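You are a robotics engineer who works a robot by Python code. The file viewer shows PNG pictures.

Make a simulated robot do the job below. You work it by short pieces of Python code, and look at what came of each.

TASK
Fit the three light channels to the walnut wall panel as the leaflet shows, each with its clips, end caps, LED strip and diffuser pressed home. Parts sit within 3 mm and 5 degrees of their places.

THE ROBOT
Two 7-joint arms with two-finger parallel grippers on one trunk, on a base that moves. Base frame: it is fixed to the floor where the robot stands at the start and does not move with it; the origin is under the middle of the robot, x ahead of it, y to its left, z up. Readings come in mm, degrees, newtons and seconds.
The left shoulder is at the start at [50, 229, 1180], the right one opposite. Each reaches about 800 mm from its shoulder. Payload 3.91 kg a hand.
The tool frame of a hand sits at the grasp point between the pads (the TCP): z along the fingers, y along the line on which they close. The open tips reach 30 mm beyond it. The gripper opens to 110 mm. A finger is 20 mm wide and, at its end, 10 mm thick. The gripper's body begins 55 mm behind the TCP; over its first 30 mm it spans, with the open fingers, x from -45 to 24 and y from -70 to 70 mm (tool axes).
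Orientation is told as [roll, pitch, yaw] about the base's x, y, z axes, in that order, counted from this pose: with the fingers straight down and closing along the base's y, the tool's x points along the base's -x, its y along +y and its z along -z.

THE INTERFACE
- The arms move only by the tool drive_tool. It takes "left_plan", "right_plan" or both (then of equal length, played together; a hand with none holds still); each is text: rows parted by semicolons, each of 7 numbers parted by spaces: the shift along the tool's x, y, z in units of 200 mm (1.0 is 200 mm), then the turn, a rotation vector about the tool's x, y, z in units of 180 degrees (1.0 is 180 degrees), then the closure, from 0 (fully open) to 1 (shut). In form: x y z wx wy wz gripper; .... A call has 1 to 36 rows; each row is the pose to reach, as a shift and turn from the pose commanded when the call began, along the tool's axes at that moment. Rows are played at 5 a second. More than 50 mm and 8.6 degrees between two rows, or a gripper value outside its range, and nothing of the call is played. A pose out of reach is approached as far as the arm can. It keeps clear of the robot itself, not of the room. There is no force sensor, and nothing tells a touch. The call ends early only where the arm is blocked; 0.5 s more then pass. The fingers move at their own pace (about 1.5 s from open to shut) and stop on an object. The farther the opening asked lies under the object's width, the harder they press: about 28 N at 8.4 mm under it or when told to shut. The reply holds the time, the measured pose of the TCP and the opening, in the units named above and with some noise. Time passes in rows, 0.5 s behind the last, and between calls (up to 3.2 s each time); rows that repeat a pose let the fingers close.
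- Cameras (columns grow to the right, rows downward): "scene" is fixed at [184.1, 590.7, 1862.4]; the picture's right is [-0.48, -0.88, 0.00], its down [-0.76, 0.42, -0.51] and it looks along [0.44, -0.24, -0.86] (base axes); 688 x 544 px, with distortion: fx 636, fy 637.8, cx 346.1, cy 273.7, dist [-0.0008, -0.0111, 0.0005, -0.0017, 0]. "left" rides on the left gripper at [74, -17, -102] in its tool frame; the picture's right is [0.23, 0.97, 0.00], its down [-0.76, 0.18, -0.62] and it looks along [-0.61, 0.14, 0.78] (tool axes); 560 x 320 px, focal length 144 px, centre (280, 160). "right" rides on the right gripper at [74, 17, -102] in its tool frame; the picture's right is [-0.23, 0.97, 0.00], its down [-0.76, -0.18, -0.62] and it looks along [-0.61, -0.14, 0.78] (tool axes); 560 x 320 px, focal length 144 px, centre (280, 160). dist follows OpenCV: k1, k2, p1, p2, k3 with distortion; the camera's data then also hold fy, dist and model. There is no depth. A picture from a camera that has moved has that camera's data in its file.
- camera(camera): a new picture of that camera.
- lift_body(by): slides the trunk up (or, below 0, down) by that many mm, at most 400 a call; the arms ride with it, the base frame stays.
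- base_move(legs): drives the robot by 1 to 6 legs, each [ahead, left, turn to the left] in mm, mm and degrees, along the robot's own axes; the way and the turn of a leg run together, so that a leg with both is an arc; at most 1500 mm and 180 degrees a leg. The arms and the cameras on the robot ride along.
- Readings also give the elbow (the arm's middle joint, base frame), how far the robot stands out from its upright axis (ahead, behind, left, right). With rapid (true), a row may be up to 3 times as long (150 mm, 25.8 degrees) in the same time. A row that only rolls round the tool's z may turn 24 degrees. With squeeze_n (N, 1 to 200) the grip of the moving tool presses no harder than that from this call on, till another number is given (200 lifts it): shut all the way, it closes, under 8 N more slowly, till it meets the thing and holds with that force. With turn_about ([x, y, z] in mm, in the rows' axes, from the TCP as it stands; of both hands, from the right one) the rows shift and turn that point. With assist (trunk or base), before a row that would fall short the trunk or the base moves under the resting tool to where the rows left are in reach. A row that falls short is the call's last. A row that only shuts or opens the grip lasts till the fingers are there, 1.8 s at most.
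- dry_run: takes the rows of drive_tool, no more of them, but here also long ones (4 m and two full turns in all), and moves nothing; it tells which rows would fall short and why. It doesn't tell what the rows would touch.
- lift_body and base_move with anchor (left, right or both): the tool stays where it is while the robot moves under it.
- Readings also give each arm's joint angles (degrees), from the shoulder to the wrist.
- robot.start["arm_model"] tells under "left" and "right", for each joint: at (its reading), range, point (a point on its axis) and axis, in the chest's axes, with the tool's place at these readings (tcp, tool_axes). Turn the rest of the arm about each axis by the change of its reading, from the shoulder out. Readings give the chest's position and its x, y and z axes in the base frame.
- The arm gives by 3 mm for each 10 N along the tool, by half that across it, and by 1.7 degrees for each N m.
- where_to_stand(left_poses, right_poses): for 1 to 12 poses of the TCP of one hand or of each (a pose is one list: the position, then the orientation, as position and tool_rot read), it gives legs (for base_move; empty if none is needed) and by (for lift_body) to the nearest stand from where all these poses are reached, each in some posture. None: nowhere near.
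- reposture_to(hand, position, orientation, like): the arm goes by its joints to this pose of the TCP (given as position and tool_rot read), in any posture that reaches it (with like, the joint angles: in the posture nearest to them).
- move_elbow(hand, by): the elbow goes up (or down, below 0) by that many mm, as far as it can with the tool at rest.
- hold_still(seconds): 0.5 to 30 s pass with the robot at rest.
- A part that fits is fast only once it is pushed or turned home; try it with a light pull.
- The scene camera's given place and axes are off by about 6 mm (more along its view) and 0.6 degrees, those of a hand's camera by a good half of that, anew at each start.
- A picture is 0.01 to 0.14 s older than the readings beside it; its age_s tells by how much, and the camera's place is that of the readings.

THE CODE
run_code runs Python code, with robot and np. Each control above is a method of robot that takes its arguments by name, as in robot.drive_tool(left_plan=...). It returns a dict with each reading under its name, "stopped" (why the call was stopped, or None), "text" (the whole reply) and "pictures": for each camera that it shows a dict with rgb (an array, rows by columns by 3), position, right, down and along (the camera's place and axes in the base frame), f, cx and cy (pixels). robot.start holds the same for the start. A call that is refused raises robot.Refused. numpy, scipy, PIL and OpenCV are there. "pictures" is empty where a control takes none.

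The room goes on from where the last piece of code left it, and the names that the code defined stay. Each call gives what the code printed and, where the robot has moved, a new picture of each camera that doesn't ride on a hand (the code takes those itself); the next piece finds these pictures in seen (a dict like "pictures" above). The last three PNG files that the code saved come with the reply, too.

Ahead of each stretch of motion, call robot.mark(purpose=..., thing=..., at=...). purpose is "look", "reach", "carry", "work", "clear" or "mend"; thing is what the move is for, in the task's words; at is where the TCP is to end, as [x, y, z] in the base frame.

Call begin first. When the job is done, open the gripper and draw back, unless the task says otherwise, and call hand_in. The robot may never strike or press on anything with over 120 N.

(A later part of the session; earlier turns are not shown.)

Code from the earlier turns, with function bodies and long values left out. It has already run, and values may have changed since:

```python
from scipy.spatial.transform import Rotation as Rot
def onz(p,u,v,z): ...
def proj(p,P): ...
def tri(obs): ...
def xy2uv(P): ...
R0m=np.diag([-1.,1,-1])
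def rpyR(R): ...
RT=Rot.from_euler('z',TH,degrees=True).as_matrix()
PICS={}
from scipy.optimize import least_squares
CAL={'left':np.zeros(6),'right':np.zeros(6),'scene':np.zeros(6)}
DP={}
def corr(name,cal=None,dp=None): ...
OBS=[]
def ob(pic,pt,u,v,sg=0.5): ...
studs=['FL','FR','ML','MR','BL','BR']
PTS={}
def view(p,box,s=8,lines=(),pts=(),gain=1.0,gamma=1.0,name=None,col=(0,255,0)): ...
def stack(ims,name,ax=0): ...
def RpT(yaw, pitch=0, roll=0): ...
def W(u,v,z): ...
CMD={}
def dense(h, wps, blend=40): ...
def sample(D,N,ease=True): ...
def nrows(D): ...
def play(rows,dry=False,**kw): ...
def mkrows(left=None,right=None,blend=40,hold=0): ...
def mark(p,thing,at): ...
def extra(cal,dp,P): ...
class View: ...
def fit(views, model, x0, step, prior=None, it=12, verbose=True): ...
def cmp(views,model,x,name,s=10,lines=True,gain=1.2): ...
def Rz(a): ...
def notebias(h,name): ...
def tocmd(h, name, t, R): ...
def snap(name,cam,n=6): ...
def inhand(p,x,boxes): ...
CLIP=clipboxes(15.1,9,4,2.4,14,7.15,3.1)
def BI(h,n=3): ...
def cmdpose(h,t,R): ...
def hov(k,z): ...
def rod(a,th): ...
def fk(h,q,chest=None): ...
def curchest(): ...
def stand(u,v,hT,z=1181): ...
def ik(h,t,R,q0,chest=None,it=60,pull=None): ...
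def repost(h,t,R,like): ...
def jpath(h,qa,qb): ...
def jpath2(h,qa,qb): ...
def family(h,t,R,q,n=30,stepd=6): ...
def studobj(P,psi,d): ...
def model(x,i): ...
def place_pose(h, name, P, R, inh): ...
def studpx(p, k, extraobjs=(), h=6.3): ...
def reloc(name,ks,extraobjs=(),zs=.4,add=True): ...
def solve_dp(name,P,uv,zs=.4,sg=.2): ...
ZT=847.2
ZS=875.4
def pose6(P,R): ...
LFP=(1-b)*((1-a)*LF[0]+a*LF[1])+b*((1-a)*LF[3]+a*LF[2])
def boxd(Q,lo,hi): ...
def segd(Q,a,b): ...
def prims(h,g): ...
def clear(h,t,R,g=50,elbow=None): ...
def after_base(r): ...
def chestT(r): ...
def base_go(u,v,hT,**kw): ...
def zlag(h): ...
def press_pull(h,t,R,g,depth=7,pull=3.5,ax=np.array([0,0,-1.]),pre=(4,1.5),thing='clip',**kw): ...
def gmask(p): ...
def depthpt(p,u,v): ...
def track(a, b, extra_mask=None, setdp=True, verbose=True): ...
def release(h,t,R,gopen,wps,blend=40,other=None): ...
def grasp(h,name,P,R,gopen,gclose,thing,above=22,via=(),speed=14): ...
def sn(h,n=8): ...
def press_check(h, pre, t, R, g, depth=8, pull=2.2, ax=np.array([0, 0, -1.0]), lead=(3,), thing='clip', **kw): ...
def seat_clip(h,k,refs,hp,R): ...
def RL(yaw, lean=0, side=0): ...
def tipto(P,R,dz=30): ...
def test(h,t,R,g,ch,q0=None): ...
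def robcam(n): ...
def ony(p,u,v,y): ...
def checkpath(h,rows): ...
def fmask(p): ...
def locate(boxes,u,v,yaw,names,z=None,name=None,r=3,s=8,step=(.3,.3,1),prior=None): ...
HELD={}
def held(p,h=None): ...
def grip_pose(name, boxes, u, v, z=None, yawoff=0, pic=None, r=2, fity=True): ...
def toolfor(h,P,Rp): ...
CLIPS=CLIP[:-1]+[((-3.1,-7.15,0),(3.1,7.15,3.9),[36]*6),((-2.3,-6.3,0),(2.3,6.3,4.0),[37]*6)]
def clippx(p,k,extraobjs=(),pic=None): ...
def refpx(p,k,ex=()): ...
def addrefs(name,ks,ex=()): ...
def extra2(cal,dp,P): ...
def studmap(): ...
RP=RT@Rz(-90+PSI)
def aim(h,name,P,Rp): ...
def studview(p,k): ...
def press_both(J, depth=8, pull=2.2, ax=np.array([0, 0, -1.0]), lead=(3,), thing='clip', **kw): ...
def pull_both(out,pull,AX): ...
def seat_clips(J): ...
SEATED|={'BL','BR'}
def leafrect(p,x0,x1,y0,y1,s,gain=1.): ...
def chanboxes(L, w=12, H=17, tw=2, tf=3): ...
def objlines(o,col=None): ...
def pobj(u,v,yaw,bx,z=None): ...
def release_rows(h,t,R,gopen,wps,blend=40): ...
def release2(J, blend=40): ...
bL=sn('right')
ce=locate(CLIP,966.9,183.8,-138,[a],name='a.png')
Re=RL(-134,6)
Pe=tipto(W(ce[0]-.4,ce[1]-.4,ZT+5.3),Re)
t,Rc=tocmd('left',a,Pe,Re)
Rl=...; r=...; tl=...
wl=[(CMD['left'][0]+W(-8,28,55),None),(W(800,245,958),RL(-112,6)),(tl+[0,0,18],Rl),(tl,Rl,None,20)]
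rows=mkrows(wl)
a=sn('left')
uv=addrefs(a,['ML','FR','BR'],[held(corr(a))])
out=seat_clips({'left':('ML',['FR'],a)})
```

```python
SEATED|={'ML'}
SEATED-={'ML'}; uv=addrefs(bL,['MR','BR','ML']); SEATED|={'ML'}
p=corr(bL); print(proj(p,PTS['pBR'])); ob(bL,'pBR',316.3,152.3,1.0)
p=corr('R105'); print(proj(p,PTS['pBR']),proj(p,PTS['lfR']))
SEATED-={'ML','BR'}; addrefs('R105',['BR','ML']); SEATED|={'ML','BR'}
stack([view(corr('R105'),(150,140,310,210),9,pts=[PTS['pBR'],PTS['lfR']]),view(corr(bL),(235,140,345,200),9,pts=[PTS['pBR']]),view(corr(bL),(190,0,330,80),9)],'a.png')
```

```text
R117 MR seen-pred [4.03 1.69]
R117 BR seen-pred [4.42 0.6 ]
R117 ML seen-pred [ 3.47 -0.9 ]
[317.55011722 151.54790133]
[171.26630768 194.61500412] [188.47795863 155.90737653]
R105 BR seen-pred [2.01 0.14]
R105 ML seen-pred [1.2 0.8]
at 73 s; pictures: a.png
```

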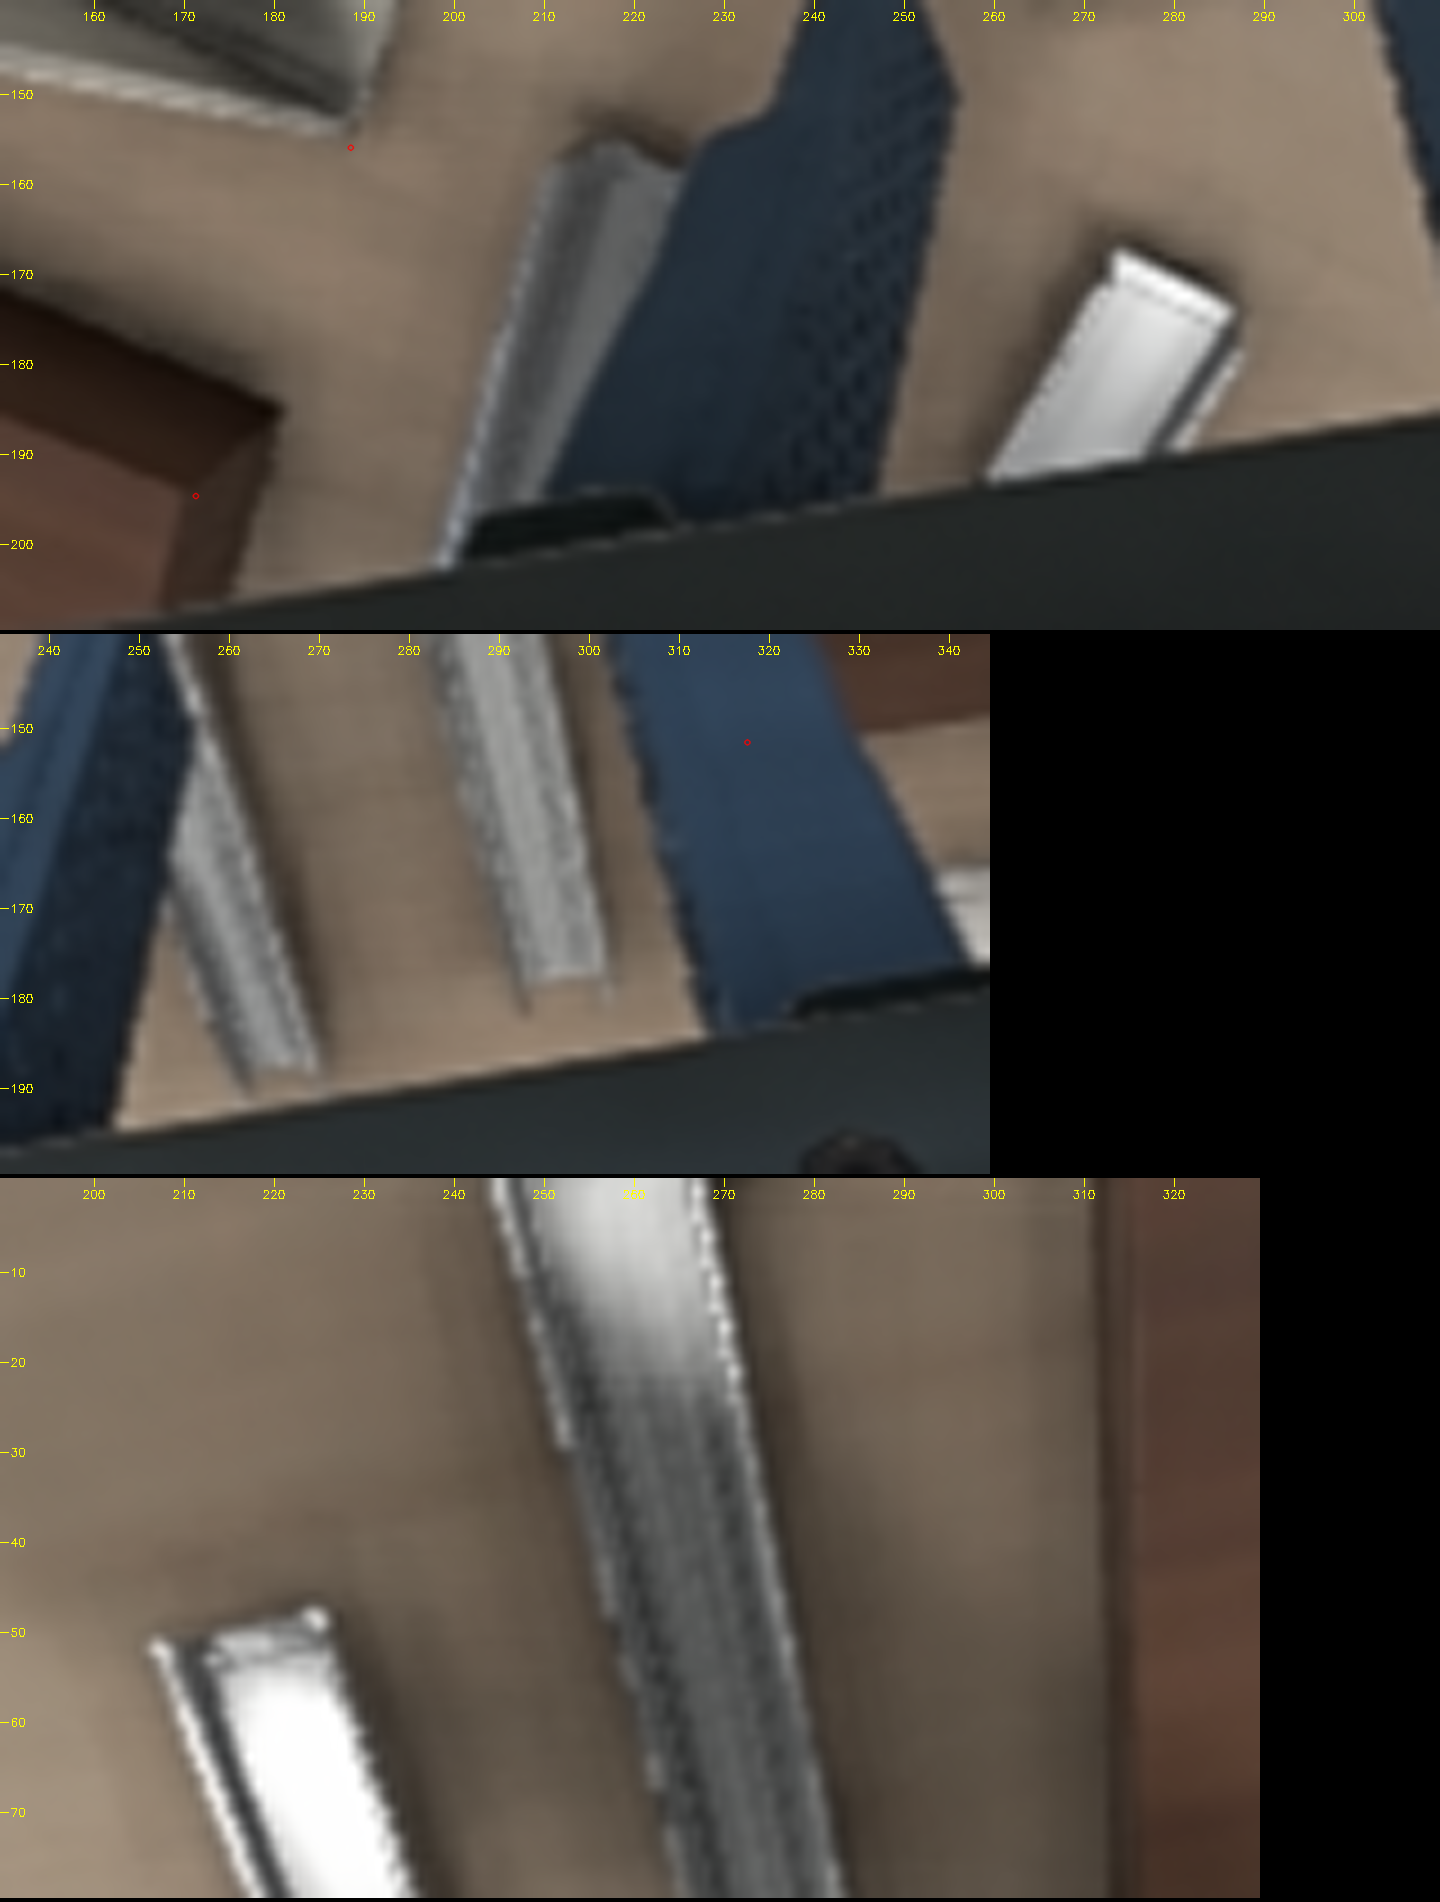

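```python
OBS[:]=[o for o in OBS if not(o[0]==bL and o[1]=='pBR')]
ob('R105','pBR',171.2,193.6,.5)
import inspect
SGP=np.array([1.2,1.2,1.0,.17,.17,.12])
def BA(verbose=False,extra=None):
    from scipy.sparse import lil_matrix
    pics=sorted({o[0] for o in OBS}); hp=[n for n in pics if PICS[n]['cam']!='scene']; pts=sorted({o[1] for o in OBS})
    for k in pts:
        if k not in PTS: PTS[k]=tri([(corr(o[0]),o[2],o[3]) for o in OBS if o[1]==k])[0]
    x0=np.concatenate([CAL['left'],CAL['right'],CAL['scene']]+[DP.get(n,np.zeros(6)) for n in hp]+[PTS[k] for k in pts])
    by={n:[o for o in OBS if o[0]==n] for n in pics}
    idx={n:[pts.index(o[1]) for o in by[n]] for n in pics}; UV={n:np.array([o[2:4] for o in by[n]]) for n in pics}; SG={n:np.array([o[4] for o in by[n]])[:,None] for n in pics}
    cache={}
    def un(x):
        cal=dict(left=x[:6],right=x[6:12],scene=x[12:18]); dp={n:x[18+6*i:24+6*i] for i,n in enumerate(hp)}; P=x[18+6*len(hp):].reshape(-1,3); return cal,dp,P
    def f(x):
        cal,dp,P=un(x); r=[]
        for n in pics:
            c=cal[PICS[n]['cam']]; key=(n,c.tobytes(),dp[n].tobytes() if n in dp else 0,P[idx[n]].tobytes())
            if key not in cache: cache[key]=((proj(corr(n,c,dp.get(n)),P[idx[n]])-UV[n])/SG[n]).ravel()
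            r.append(cache[key])
        r+= [cal['left']/[6,4,7,.35,.35,.35],cal['right']/[6,4,7,.35,.35,.35],cal['scene']/[6,6,10,.5,.5,.5]]+[dp[n]/SGP for n in hp]
        if extra: r.append(np.asarray(extra(cal,dp,dict(zip(pts,P))),float))
        return np.concatenate(r)
    s=least_squares(f,x0,loss='soft_l1',f_scale=2.0,max_nfev=25)
    cal,dp,P=un(s.x); CAL.update({k:v.copy() for k,v in cal.items()}); DP.update({k:v.copy() for k,v in dp.items()}); PTS.update(dict(zip(pts,P.copy())))
    print({k:np.round(v,2).tolist() for k,v in CAL.items()})
    if verbose:
        for n in pics:
            e=proj(corr(n),P[idx[n]])-UV[n]; print(n,'rms %.2f'%np.sqrt((e**2).mean()),[(by[n][i][1],np.round(e[i],1).tolist()) for i in range(len(e)) if np.abs(e[i]).max()>0.9],np.round(DP.get(n,0),2))
def extra3(cal,dp,P):
    r=extra2(cal,dp,P)
    for k,L in(('F',190),('M',110),('B',270)): r.append((np.linalg.norm(P[k+'L']-P[k+'R'])-L)/.35)
    return r
BA(True,extra3); print(studmap())
```

```text
{'left': [4.94, 2.58, -3.88, -0.28, -0.09, 0.09], 'right': [-7.22, 0.25, 9.71, -0.57, 0.1, -0.04], 'scene': [-1.43, -2.13, 3.05, -0.12, -0.53, -0.11]}
L0 rms 0.25 [] [-1.1   0.24  0.56 -0.09  0.01 -0.04]
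L1 rms 0.33 [] [ 0.02  0.81  0.67 -0.03 -0.   -0.09]
L108 rms 0.10 [] [-1.1   0.64 -0.76  0.03 -0.04 -0.06]
L119 rms 0.07 [] [-0.16  1.6  -0.98  0.06 -0.03 -0.02]
L14 rms 0.20 [] [ 0.73 -0.13  0.24 -0.05 -0.1   0.08]
L2 rms 0.22 [] [ 0.39 -0.5   0.64 -0.04 -0.    0.03]
L5 rms 0.27 [] [-0.33  0.22  0.21 -0.02  0.03  0.06]
L6 rms 0.14 [] [ 0.36  0.62 -0.09 -0.04  0.01  0.05]
R0 rms 0.36 [] [ 0.51 -0.19  0.11 -0.05 -0.03 -0.06]
R1 rms 0.32 [] [-0.41 -0.53  0.66 -0.03 -0.05 -0.01]
R10 rms 0.17 [] [ 0.55  0.56 -0.52  0.02 -0.03 -0.05]
R105 rms 0.06 [] [-0.7  -0.1   0.37 -0.03 -0.01  0.02]
R109 rms 0.16 [] [ 0.67 -0.01 -0.33  0.1  -0.02  0.11]
R117 rms 0.28 [] [-1.7  -2.32 -0.17  0.1   0.18  0.06]
R2 rms 0.44 [('d2', [-1.3, -0.2])] [ 0.83 -0.79  0.12  0.01 -0.01  0.02]
R5 rms 0.05 [] [ 0.62 -0.67 -0.31 -0.02 -0.03 -0.06]
R6 rms 0.05 [] [ 0.5   0.26 -0.52 -0.01 -0.04 -0.06]
S0 rms 0.34 [] 0
S1 rms 0.19 [] 0
TL rms 0.14 [] [-0. -0.  0. -0. -0.  0.]
TR rms 0.18 [] [-0.  0. -0.  0. -0. -0.]
{'FL': [584.3, 85.2, 875.4], 'FR': [586.4, -104.6, 875.5], 'ML': [661.0, -79.1, 875.1], 'MR': [662.1, -188.7, 875.7], 'BL': [733.6, 91.7, 875.2], 'BR': [736.6, -178.0, 875.3], 'pFL': [539.7, 169.3, 871.1], 'pFLb': [539.8, 169.3, 848.0], 'pBL': [777.6, 172.0, 871.2], 'pFR': [544.2, -288.4, 871.2], 'pBR': [783.3, -286.8, 871.2]}
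0.6294023565288286
at 73 s; pictures: none, as the robot has not moved
```

```python
PSI=0.6; RP=RT@Rz(-90+PSI)
def endviews(o,L,names,seg=22,r=3,ss=4,ends=(-1,1),w=13,H=18,minpix=60):
    vs=[]
    for n in names:
        p=corr(n)
        for e in ends:
            lo=(min(e*L/2,e*(L/2-seg)),-w,0); hi=(max(e*L/2,e*(L/2-seg)),w,H)
            cs=np.array([o[0]+o[1]@[a,b,c] for a in(lo[0],hi[0]) for b in(lo[1],hi[1]) for c in(lo[2],hi[2])]); q=proj(p,cs); Hh,Ww=p['rgb'].shape[:2]
            if q.min()<3 or q[:,0].max()>Ww-4 or q[:,1].max()>Hh-4 or ((cs-p['position'])@p['along']).min()<20: continue
            v=View(p,(*(q.min(0)-6),*(q.max(0)+7)),ss,deg=1).focus([(o[0],o[1],[(lo,hi,1)])],r)
            if p['cam']!='scene': v.w*=1-fmask(p)[v.box[1]:v.box[3],v.box[0]:v.box[2]]
            if v.w.sum()>minpix: v.tag=(n,e); vs.append(v)
    return vs
oM=pobj(743,-409,0,chanboxes(280))
vs=endviews(oM,280,['S0','R10',bL,'R105'])
mM=lambda x,i:[pobj(*x[:3],chanboxes(280,*x[3:7]))]
print([v.tag for v in vs]); xM=fit(vs,mM,[743,-409,0,12,17,1.8,3],[.4,.3,.15,.3,.4,.3,.4],prior=[5,5,2,1,2,1,3]); cmp(vs,mM,xM,'a.png',7)
oL=pobj(682,-345,3.7,chanboxes(360))
vs=endviews(oL,360,['S0','R10',bL,'R105','R2'])
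mL=lambda x,i:[pobj(*x[:3],chanboxes(360,*x[3:7]))]
print([v.tag for v in vs]); xL=fit(vs,mL,[682,-345,3.7,12,17,1.8,3],[.4,.3,.15,.3,.4,.3,.4],prior=[5,5,2,1,2,1,3]); cmp(vs,mL,xL,'b.png',7)
```

```text
[('S0', -1), ('S0', 1), ('R10', 1), ('R117', -1), ('R117', 1), ('R105', 1)]
fit [ 745.58 -409.15    0.08   12.54   16.2     3.59    7.8 ] rms 18.72 it 3
[('S0', -1), ('S0', 1), ('R10', -1), ('R10', 1), ('R117', 1), ('R105', 1), ('R2', -1)]
fit [ 683.49 -342.66    3.78   12.45   17.1     2.14    4.27] rms 11.22 it 5
at 73 s; pictures: a.png, b.png
```

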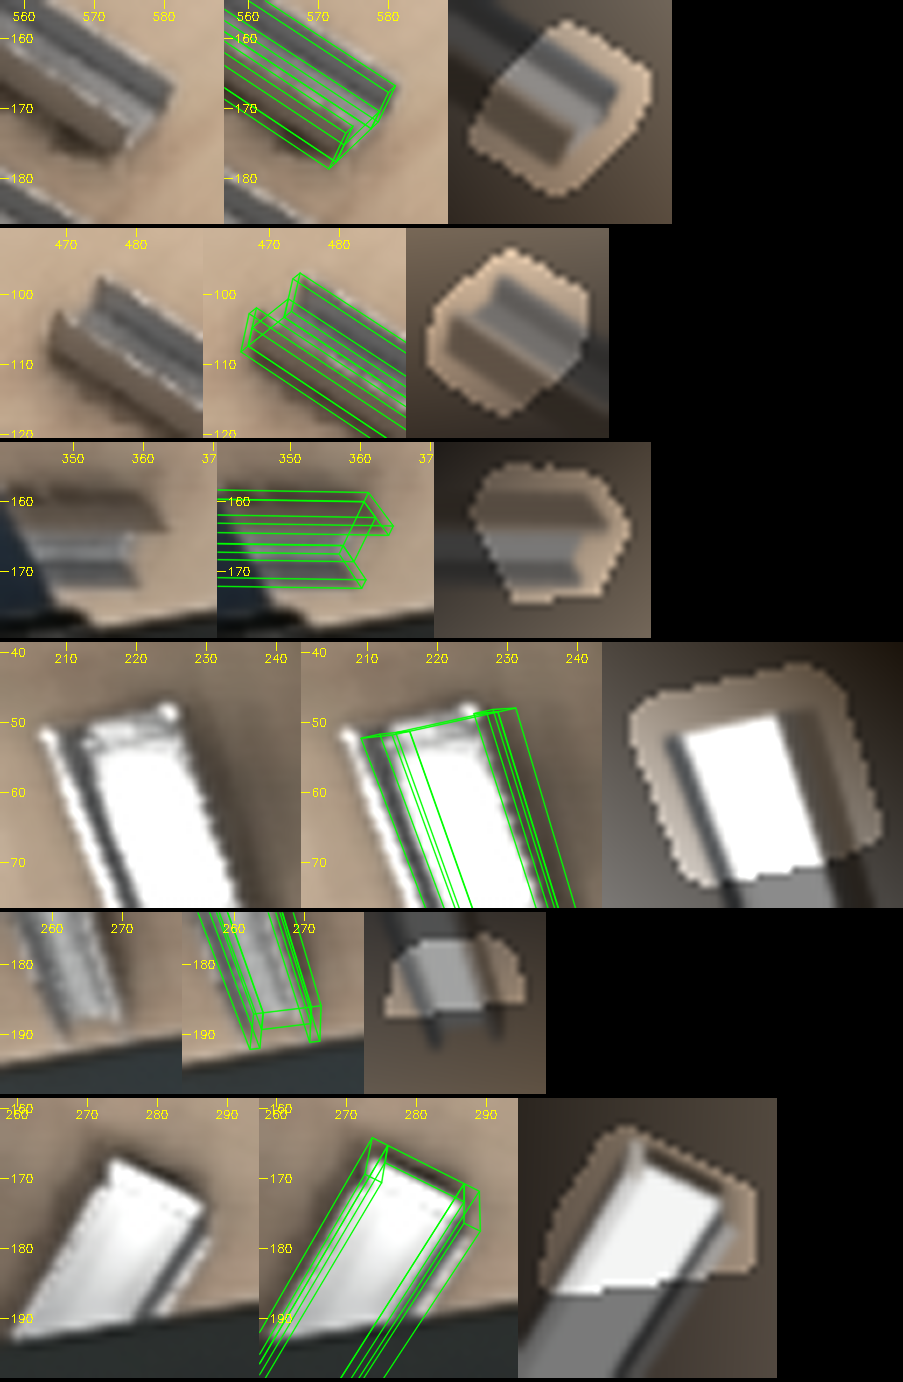

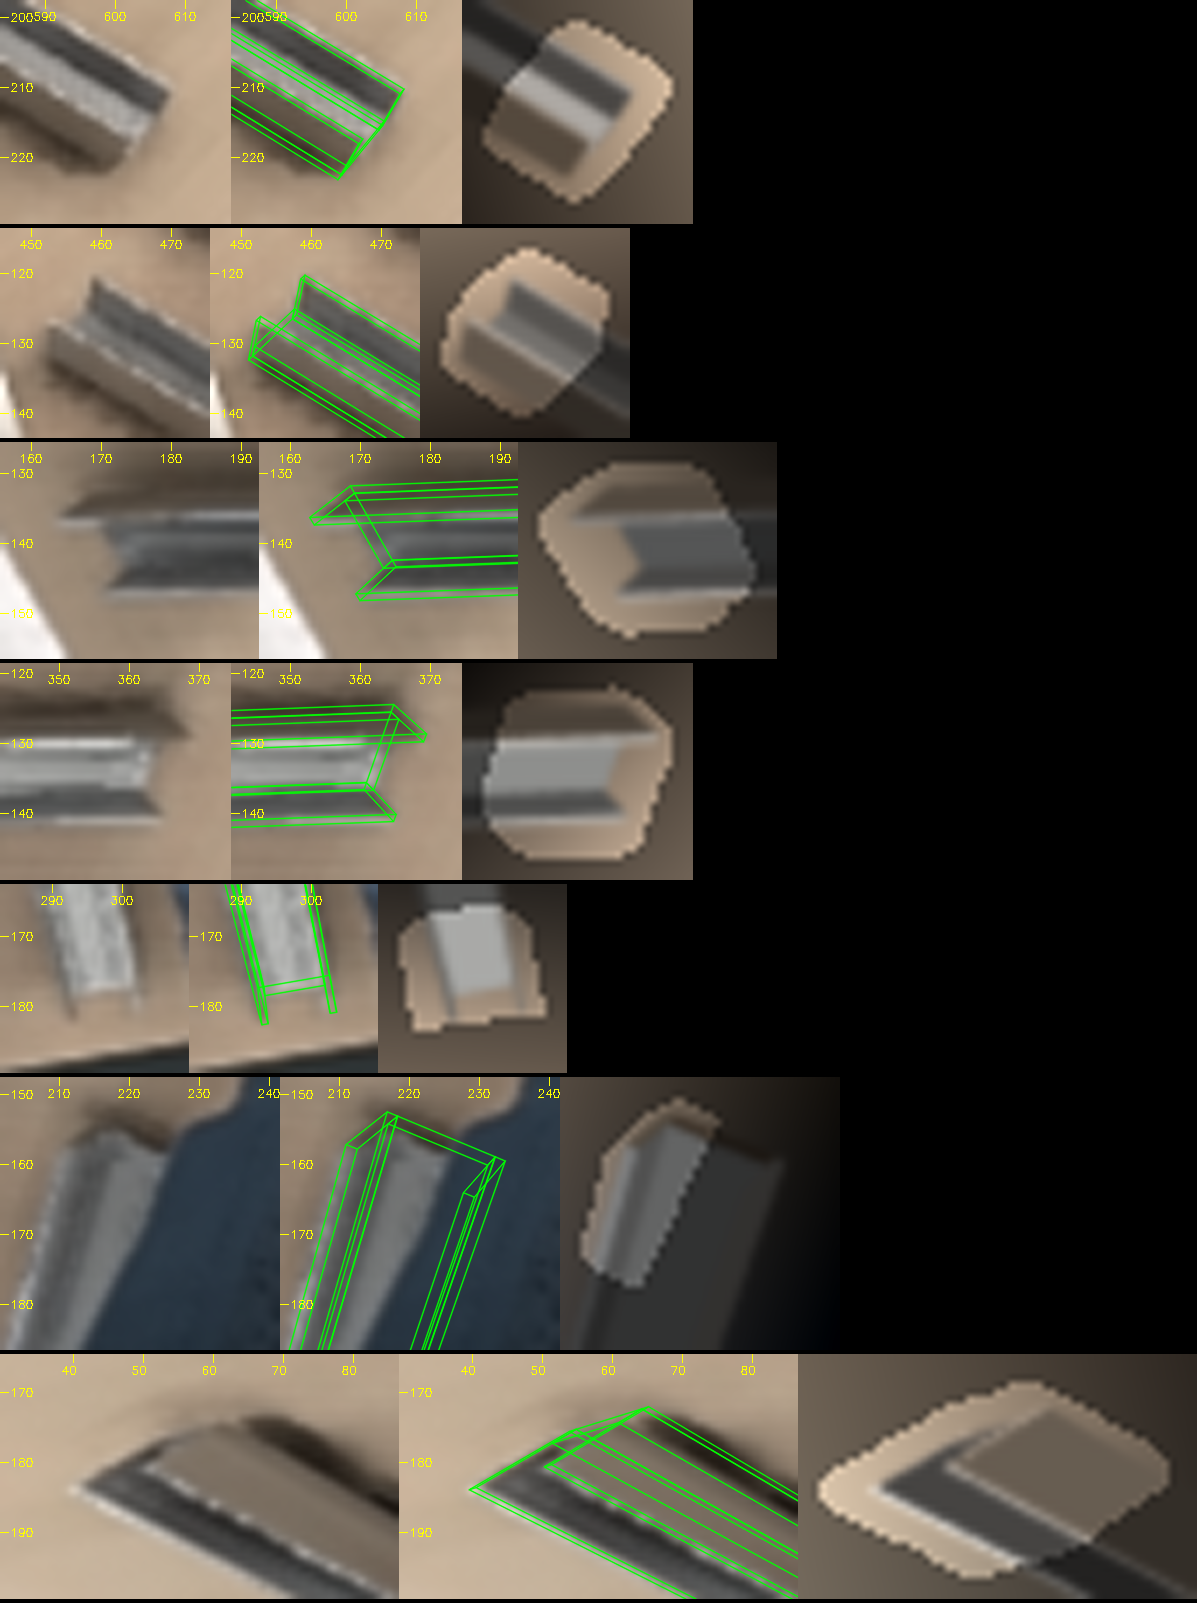

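```python
ol=out['left']
tr,Rr=tocmd('right',bL,W(683.3,-342.7,882),RpT(3.78))
X=release_rows('left',ol['seat'],ol['R'],42,[(ol['seat']+[0,0,55],None),(W(607,289,1000),RL(-104),42)])
lrows=X[0]+sample(X[1],nrows(X[1]))
Dr=dense('right',[(tr+[0,0,25],Rr,40,40),(tr,Rr,40,13)],10); rrows=sample(Dr,len(lrows)-1)+[(tr,Rr,12.)]
rows={'left':lrows,'right':rrows}; r=play(rows,dry=True)
if r['text'].startswith('every'):
    mark('reach','long channel',W(683.3,-342.7,882)); play(rows)
    aS=sn('left'); gb=sn('right')
    stack([view(corr(aS),(0,0,560,220),2.6),view(corr(gb),(0,0,560,220),2.6,objlines(pobj(683.3,-342.7,3.78,chanboxes(360))),pts=[PTS[k] for k in studs+['pBR']])],'c.png')
```

```text
every row is in reach
left at [ 607.6  289.3 1001.8] [   0.2    0.1 -104.2] meas-cmd [0.6 0.3 1.8] [ 0.  -0.2 -0.2] gap 41.6 q [82.6, 102.3, -79.6, 139.7, 93.4, -90.7, -60.3] t 76.5
right at [ 684.8 -341.2  880.7] [0.  0.1 3.8] meas-cmd [ 1.2 -1.5 -0.4] [ 0.2 -0.1  0. ] gap 23.2 q [74.9, 58.8, -91.7, 113.5, -103.1, 79.9, -134.0] t 76.5
{"left joints allow a turn about the tool's z of": [110.0, -230.0], "right joints allow a turn about the tool's z of": [310.0, -40.0]}
bias left [ 0.41 -0.08  0.87] [-0.03 -0.21 -0.15]
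bias right [ 1.13 -1.16 -0.23] [ 0.2  -0.08  0.04]
at 77 s; pictures: scene, c.png
```

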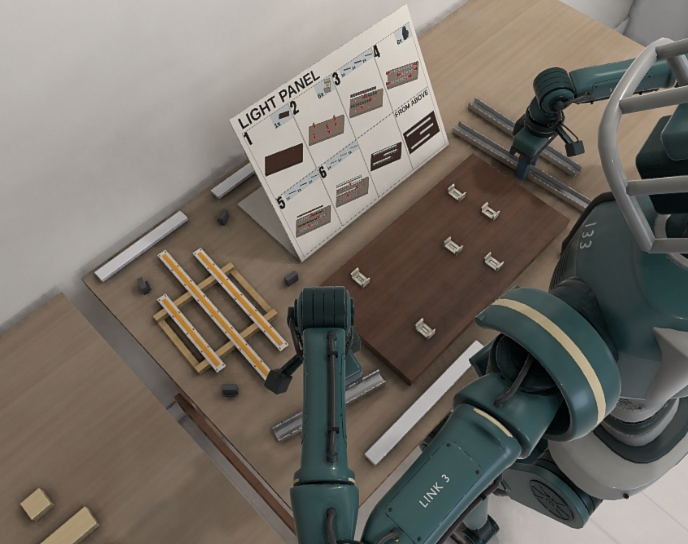

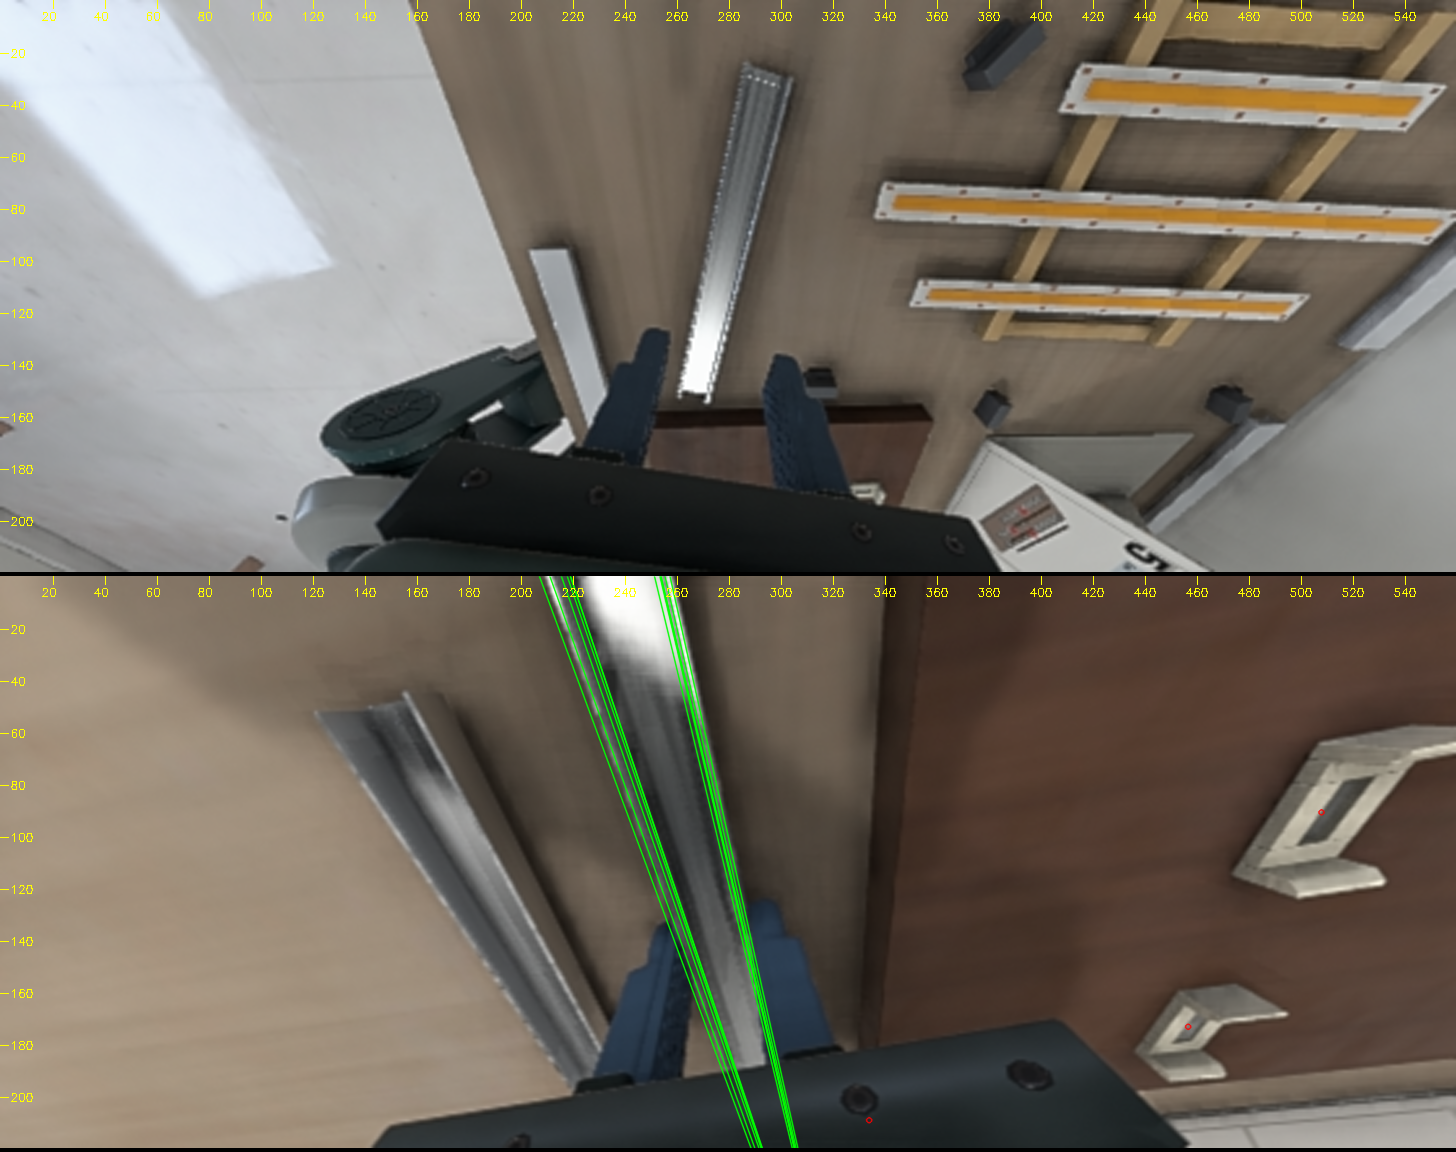

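```python
def reloc2(name,ks,ex=(),zs=1.,sg=.3,add=True,rep=2):
    for i in range(rep):
        p=corr(name); uv=[refpx(p,k,ex)[0] for k in ks]
        h=PICS[name]['cam']
        f=lambda d:np.r_[((proj(corr(name,None,d),np.array([PTS[k] for k in ks]))-uv)/sg).ravel(),d/SGP]
        s=least_squares(f,DP.get(name,np.zeros(6))); DP[name]=s.x
    if add:
        for k,a_ in zip(ks,uv): ob(name,k,*a_,sg)
    p=corr(name); t,R=p['tool']; print(name,'tool',np.round(xy2uv(t),2),np.round(rpyR(RT.T@R),2),'tool-cmd',np.round(xy2uv(t-PICS[name]['cmd'][0]),2),'res',np.round(s.fun[:2*len(ks)]*sg,2)); return p
p=corr(gb); clippx(p,'BR',pic='a.png')
def clippx(p,k,extraobjs=(),pic=None):
    P=np.r_[PTS[k][:2],ZS-4]; m=lambda x,i:[(P+np.r_[x,0],RP,CLIPS)]+list(extraobjs)
    cs=np.array([P+RP@[a,b,c] for a in(-9,9) for b in(-15,15) for c in(0,14)]); q=proj(p,cs)
    v=View(p,(*(q.min(0)-8),*(q.max(0)+9)),4 if np.ptp(q,axis=0).max()<50 else 2); x=[0,0]
    for rep in range(2):
        v.focus(m(x,0)[:1],3)
        if p['cam']!='scene': v.w*=1-fmask(p)[v.box[1]:v.box[3],v.box[0]:v.box[2]]
        x=fit([v],m,x,[.3,.3],prior=[3,3],verbose=False)
    if pic: cmp([v],m,x,pic,5)
    return proj(p,P+np.r_[x,4]),x
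p=reloc2(gb,['MR','BR']); clippx(p,'MR',pic='a.png')
t,R=p['tool']; print('channel in tool',R.T@(W(683.3,-342.7,ZT)-t))
oM=pobj(743.5,-409.5,0,chanboxes(280))
stack([view(p,(110,30,200,90),12,objlines(oM)),view(p,(110,30,200,90),12)],'b.png')
for uv in((120.5,51.3),(155.5,44)): print(xy2uv(onz(p,*uv,ZT+17)))
```

```text
R124 tool [ 682.79 -341.78  882.4 ] [0.07 1.07 3.45] tool-cmd [-0.81 -2.    1.31] res [ 1.16  0.37 -1.77 -0.55]
channel in tool [-1.11396872 -0.99021084 35.1868672 ]
[ 601.31563993 -424.17772872  864.2       ]
[ 601.75363067 -400.71466308  864.2       ]
at 77 s; pictures: a.png, b.png
```

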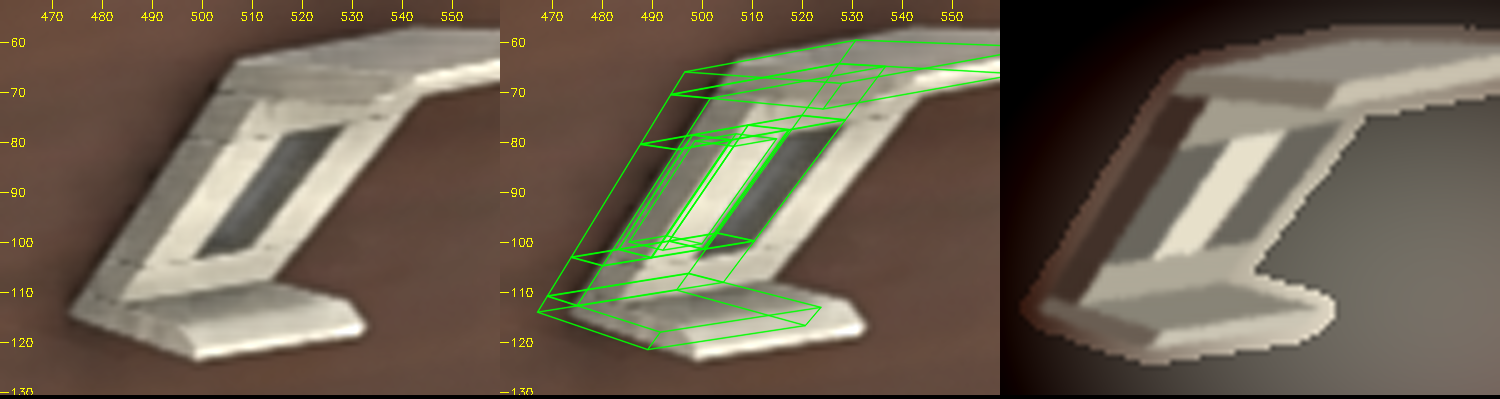

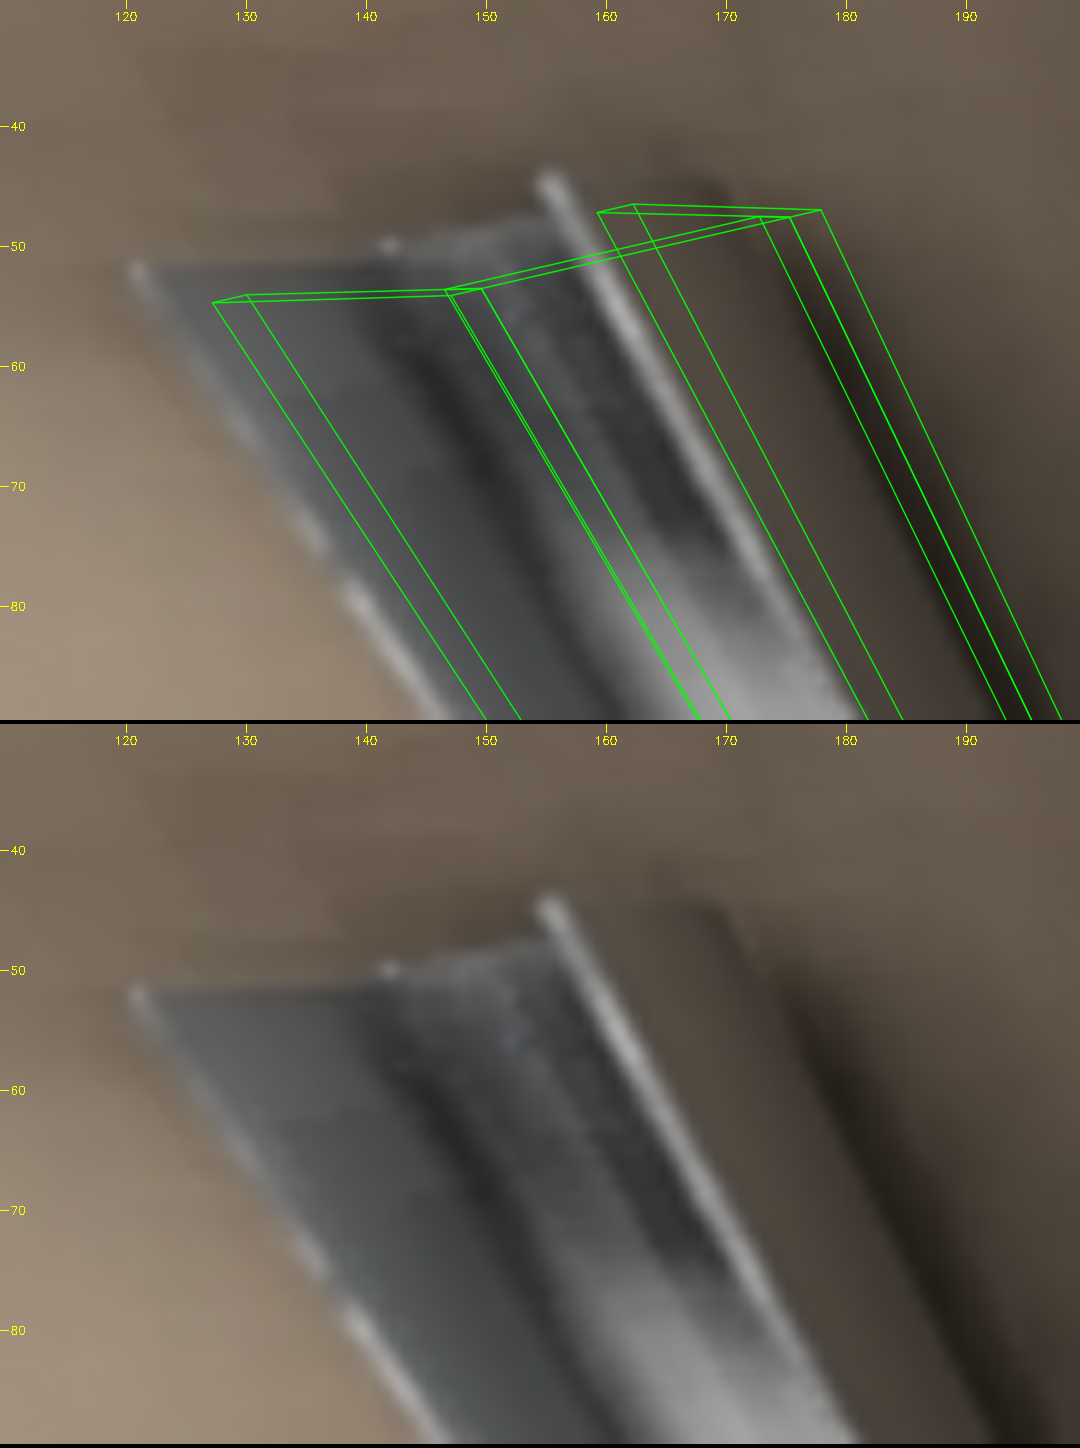

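```python
OBS[:]=[o for o in OBS if o[0]!=gb]; DP.pop(gb)
p=corr(gb); stack([view(p,(430,150,500,200),12,pts=[PTS['BR']]),view(p,(468,50,560,128),9,pts=[PTS['MR']])],'a.png',1)
def clippx(p,k,extraobjs=(),pic=None,search=0):
    P=np.r_[PTS[k][:2],ZS-4]; m=lambda x,i:[(P+np.r_[x,0],RP,CLIPS)]+list(extraobjs)
    cs=np.array([P+RP@[a,b,c] for a in(-9,9) for b in(-15,15) for c in(0,14)]); q=proj(p,cs)
    v=View(p,(*(q.min(0)-9),*(q.max(0)+10)),4 if np.ptp(q,axis=0).max()<50 else 2); x=[0,0]
    def foc(x,r):
        v.focus(m(x,0)[:1],r)
        if p['cam']!='scene': v.w*=1-fmask(p)[v.box[1]:v.box[3],v.box[0]:v.box[2]]
    foc(x,8); g=[np.array([a,b]) for a in(-4,-2,0,2,4) for b in(-4,-2,0,2,4)]; x=min(g,key=lambda x:(v.res(m(x,0))**2).sum())
    for rep in range(2):
        foc(x,3); x=fit([v],m,x,[.3,.3],prior=[3,3],verbose=False)
    if pic: cmp([v],m,x,pic,5)
    return proj(p,P+np.r_[x,4]),x
for k in('MR','BR'): print(k,clippx(p,k,pic=k+'.png'))
```

```text
MR (array([513.1768041 ,  89.91992234]), array([-0.62578795,  3.5125126 ]))
BR (array([458.61676622, 173.34326353]), array([0.25084286, 2.32589637]))
at 77 s; pictures: a.png, MR.png, BR.png
```

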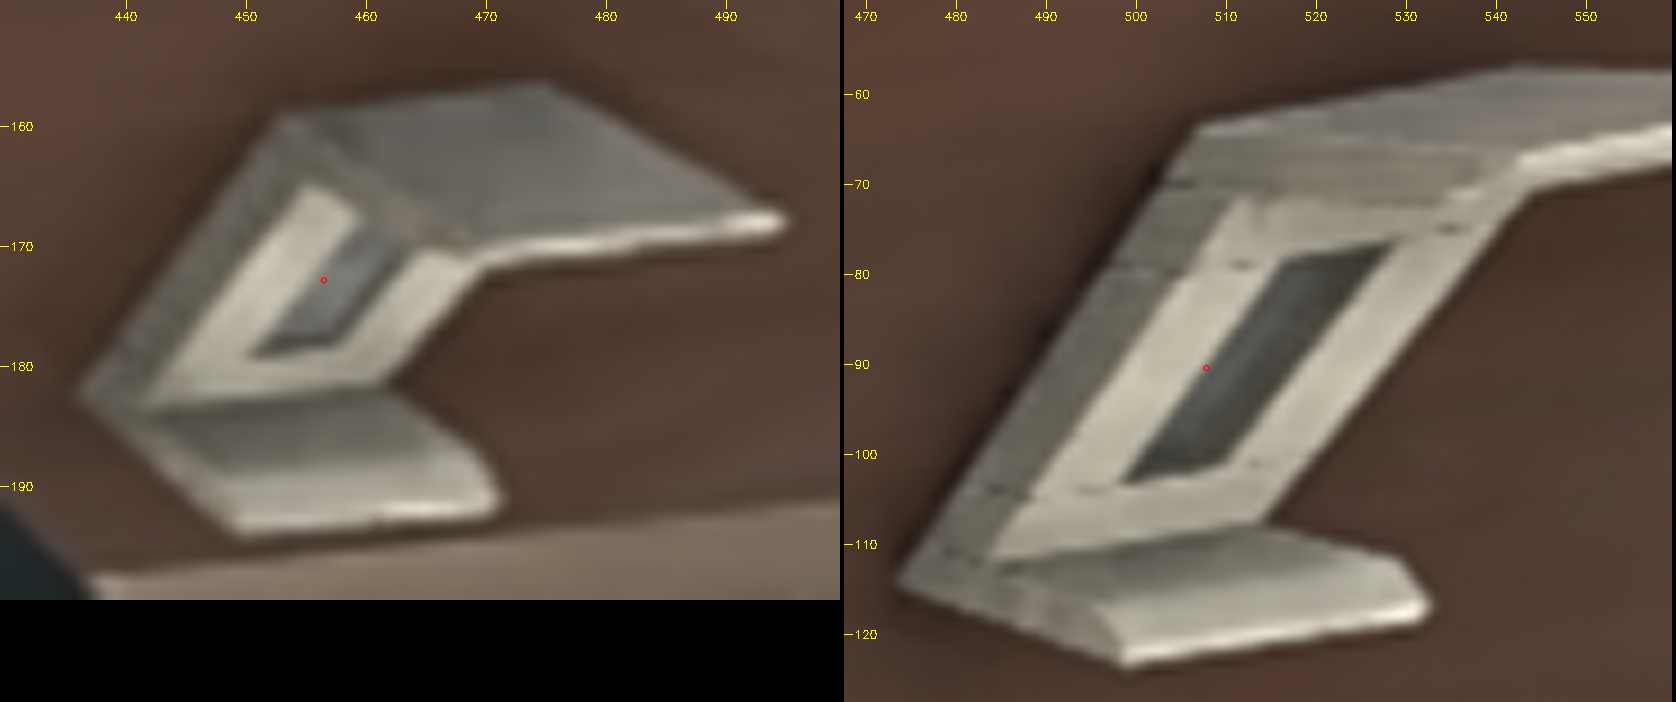

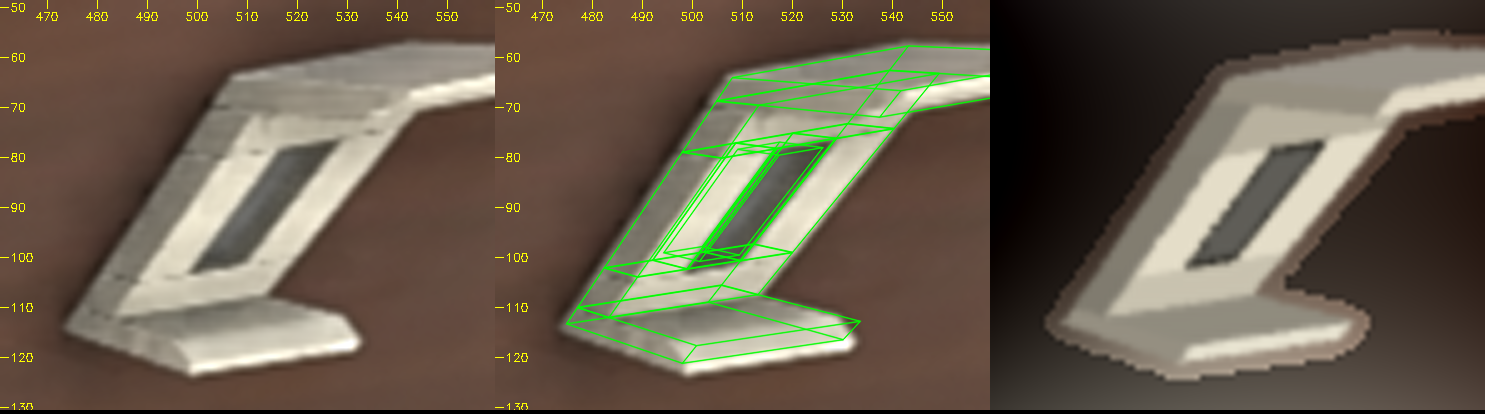

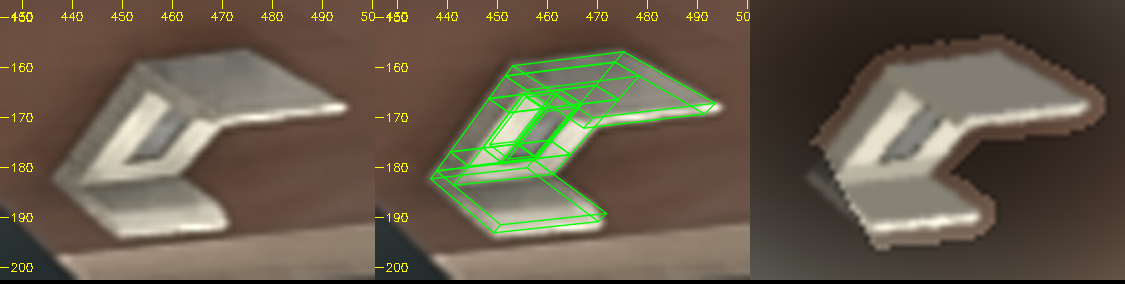

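```python
p=reloc2(gb,['MR','BR'])
t,R=p['tool']; ti=R.T@(W(683.3,-342.7,ZT)-t); print('channel in tool',ti)
for uv in((120.5,51.3),(155.5,44)): print('medium near end',xy2uv(onz(p,*uv,ZT+17)))
def square(h,name,P,boxes,x=None):
    # long part, squared by the pads; resting level when gripped
    t,R=corr(name)['tool']; y=R[:,1].copy(); y[2]=0; y/=np.linalg.norm(y); Rp=np.stack([np.cross(y,[0,0,1]),y,[0,0,1]],1)
    ti=R.T@(P-t); ti[1]=-.4
    if x is not None: ti[0]=x
    Ri=R.T@Rp; pitch=np.arctan2(Ri[2,0],-Ri[0,0])
    Ri=Rot.from_rotvec([0,pitch,0]).as_matrix()@R0m
    HELD[h]=(ti,Ri,boxes); print(h,'held',np.round(ti,2),'pitch',round(np.degrees(pitch),2),'dev',round(np.degrees(Rot.from_matrix(Ri.T@R.T@Rp).magnitude()),2))
square('right',gb,W(683.3,-342.7,ZT),chanboxes(360))
ROW={k:(PTS[k+'L']+PTS[k+'R'])/2 for k in 'FMB'}; print({k:np.round(xy2uv(v),2) for k,v in ROW.items()})
def rowP(k,z,s=0): return np.r_[ROW[k][:2],z]+RP@np.array([-s,0,0])   # s>0 toward the left
print(xy2uv(rowP('B',0,10)))
def heldclear(h,rows):
    ti,Ri,bx=HELD[h]; dm=1e9; lo=1e9; um=0
    for t,R,g in rows:
        o=t+R@ti; Rp=R@Ri; Q=(LFP-o)@Rp; dm=min(dm,min(boxd(Q,a,b).min() for a,b,_ in bx))
        cs=np.array([[x,y,z] for a,b,_ in bx for x in(a[0],b[0]) for y in(a[1],b[1]) for z in(a[2],b[2])])@Rp.T+o; um=max(um,xy2uv(cs)[:,0].max())
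    print('held part: leaflet %.0f, max u %.0f'%(dm,um))
tr,Rr=cmdpose('right',*toolfor('right',rowP('B',ZS+22),RP))
wr=[(CMD['right'][0]+[0,0,75],None),(W(690,-290,960),RL(-35)),(tr+[0,0,20],Rr),(tr,Rr,None,20)]
rows=mkrows(right=wr); checkpath('right',rows['right']); heldclear('right',rows['right']); play(rows,dry=True)
```

```text
R124 tool [ 685.29 -341.64  879.56] [-0.07 -0.02  3.89] tool-cmd [ 1.69 -1.86 -1.53] res [-0.21 -0.07  0.28  0.06]
channel in tool [ 2.07176537 -0.88589097 32.36140236]
medium near end [ 605.30803809 -420.9624224   864.2       ]
medium near end [ 605.5592993  -398.39110357  864.2       ]
right held [ 2.07 -0.4  32.36] pitch 0.02 dev 0.07
{'F': array([585.34,  -9.7 , 875.43]), 'M': array([ 661.57, -133.88,  875.36]), 'B': array([735.1 , -43.12, 875.24])}
[734.99232052 -33.12529543   0.        ]
right path clearance {'leaf': 107, 'wall': 332, 'low': 27} ik err 0.0 q end [  80.    6.  -88.   88. -100.   90.  -15.]
held part: leaflet 29, max u 863
every row is in reach
at 77 s; pictures: scene
```

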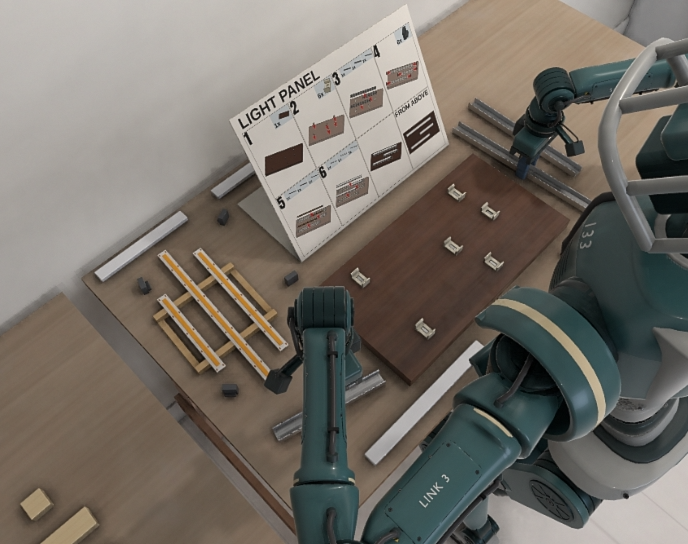

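```python
mark('carry','long channel',rowP('B',908)); play(rows)
b=sn('right'); snap('S7','scene',12); snap('L7b','left',8)
p=corr(b); view(p,(0,0,560,220),3,objlines(held(p)),pts=[PTS[k] for k in studs],name='a.png')
s=corr('S7'); view(s,(310,140,500,320),8,objlines(held(p)),pts=[PTS[k] for k in studs],name='b.png');
```

```text
right at [734.8 -47.  931. ] [  0.    0.  -89.2] meas-cmd [ 0.5 -2.8  0.7] [0.  0.  0.2] gap 23.2 q [79.6, 6.8, -88.1, 88.5, -100.5, 90.4, -15.5] t 80.2
{"right joints allow a turn about the tool's z of": [200.0, -150.0]}
bias right [ 0.47 -2.    0.24] [ 0.01 -0.03  0.17]
bias left [ 0.58 -0.37  0.75] [-0.01 -0.2  -0.15]
at 80 s; pictures: scene, a.png, b.png
```

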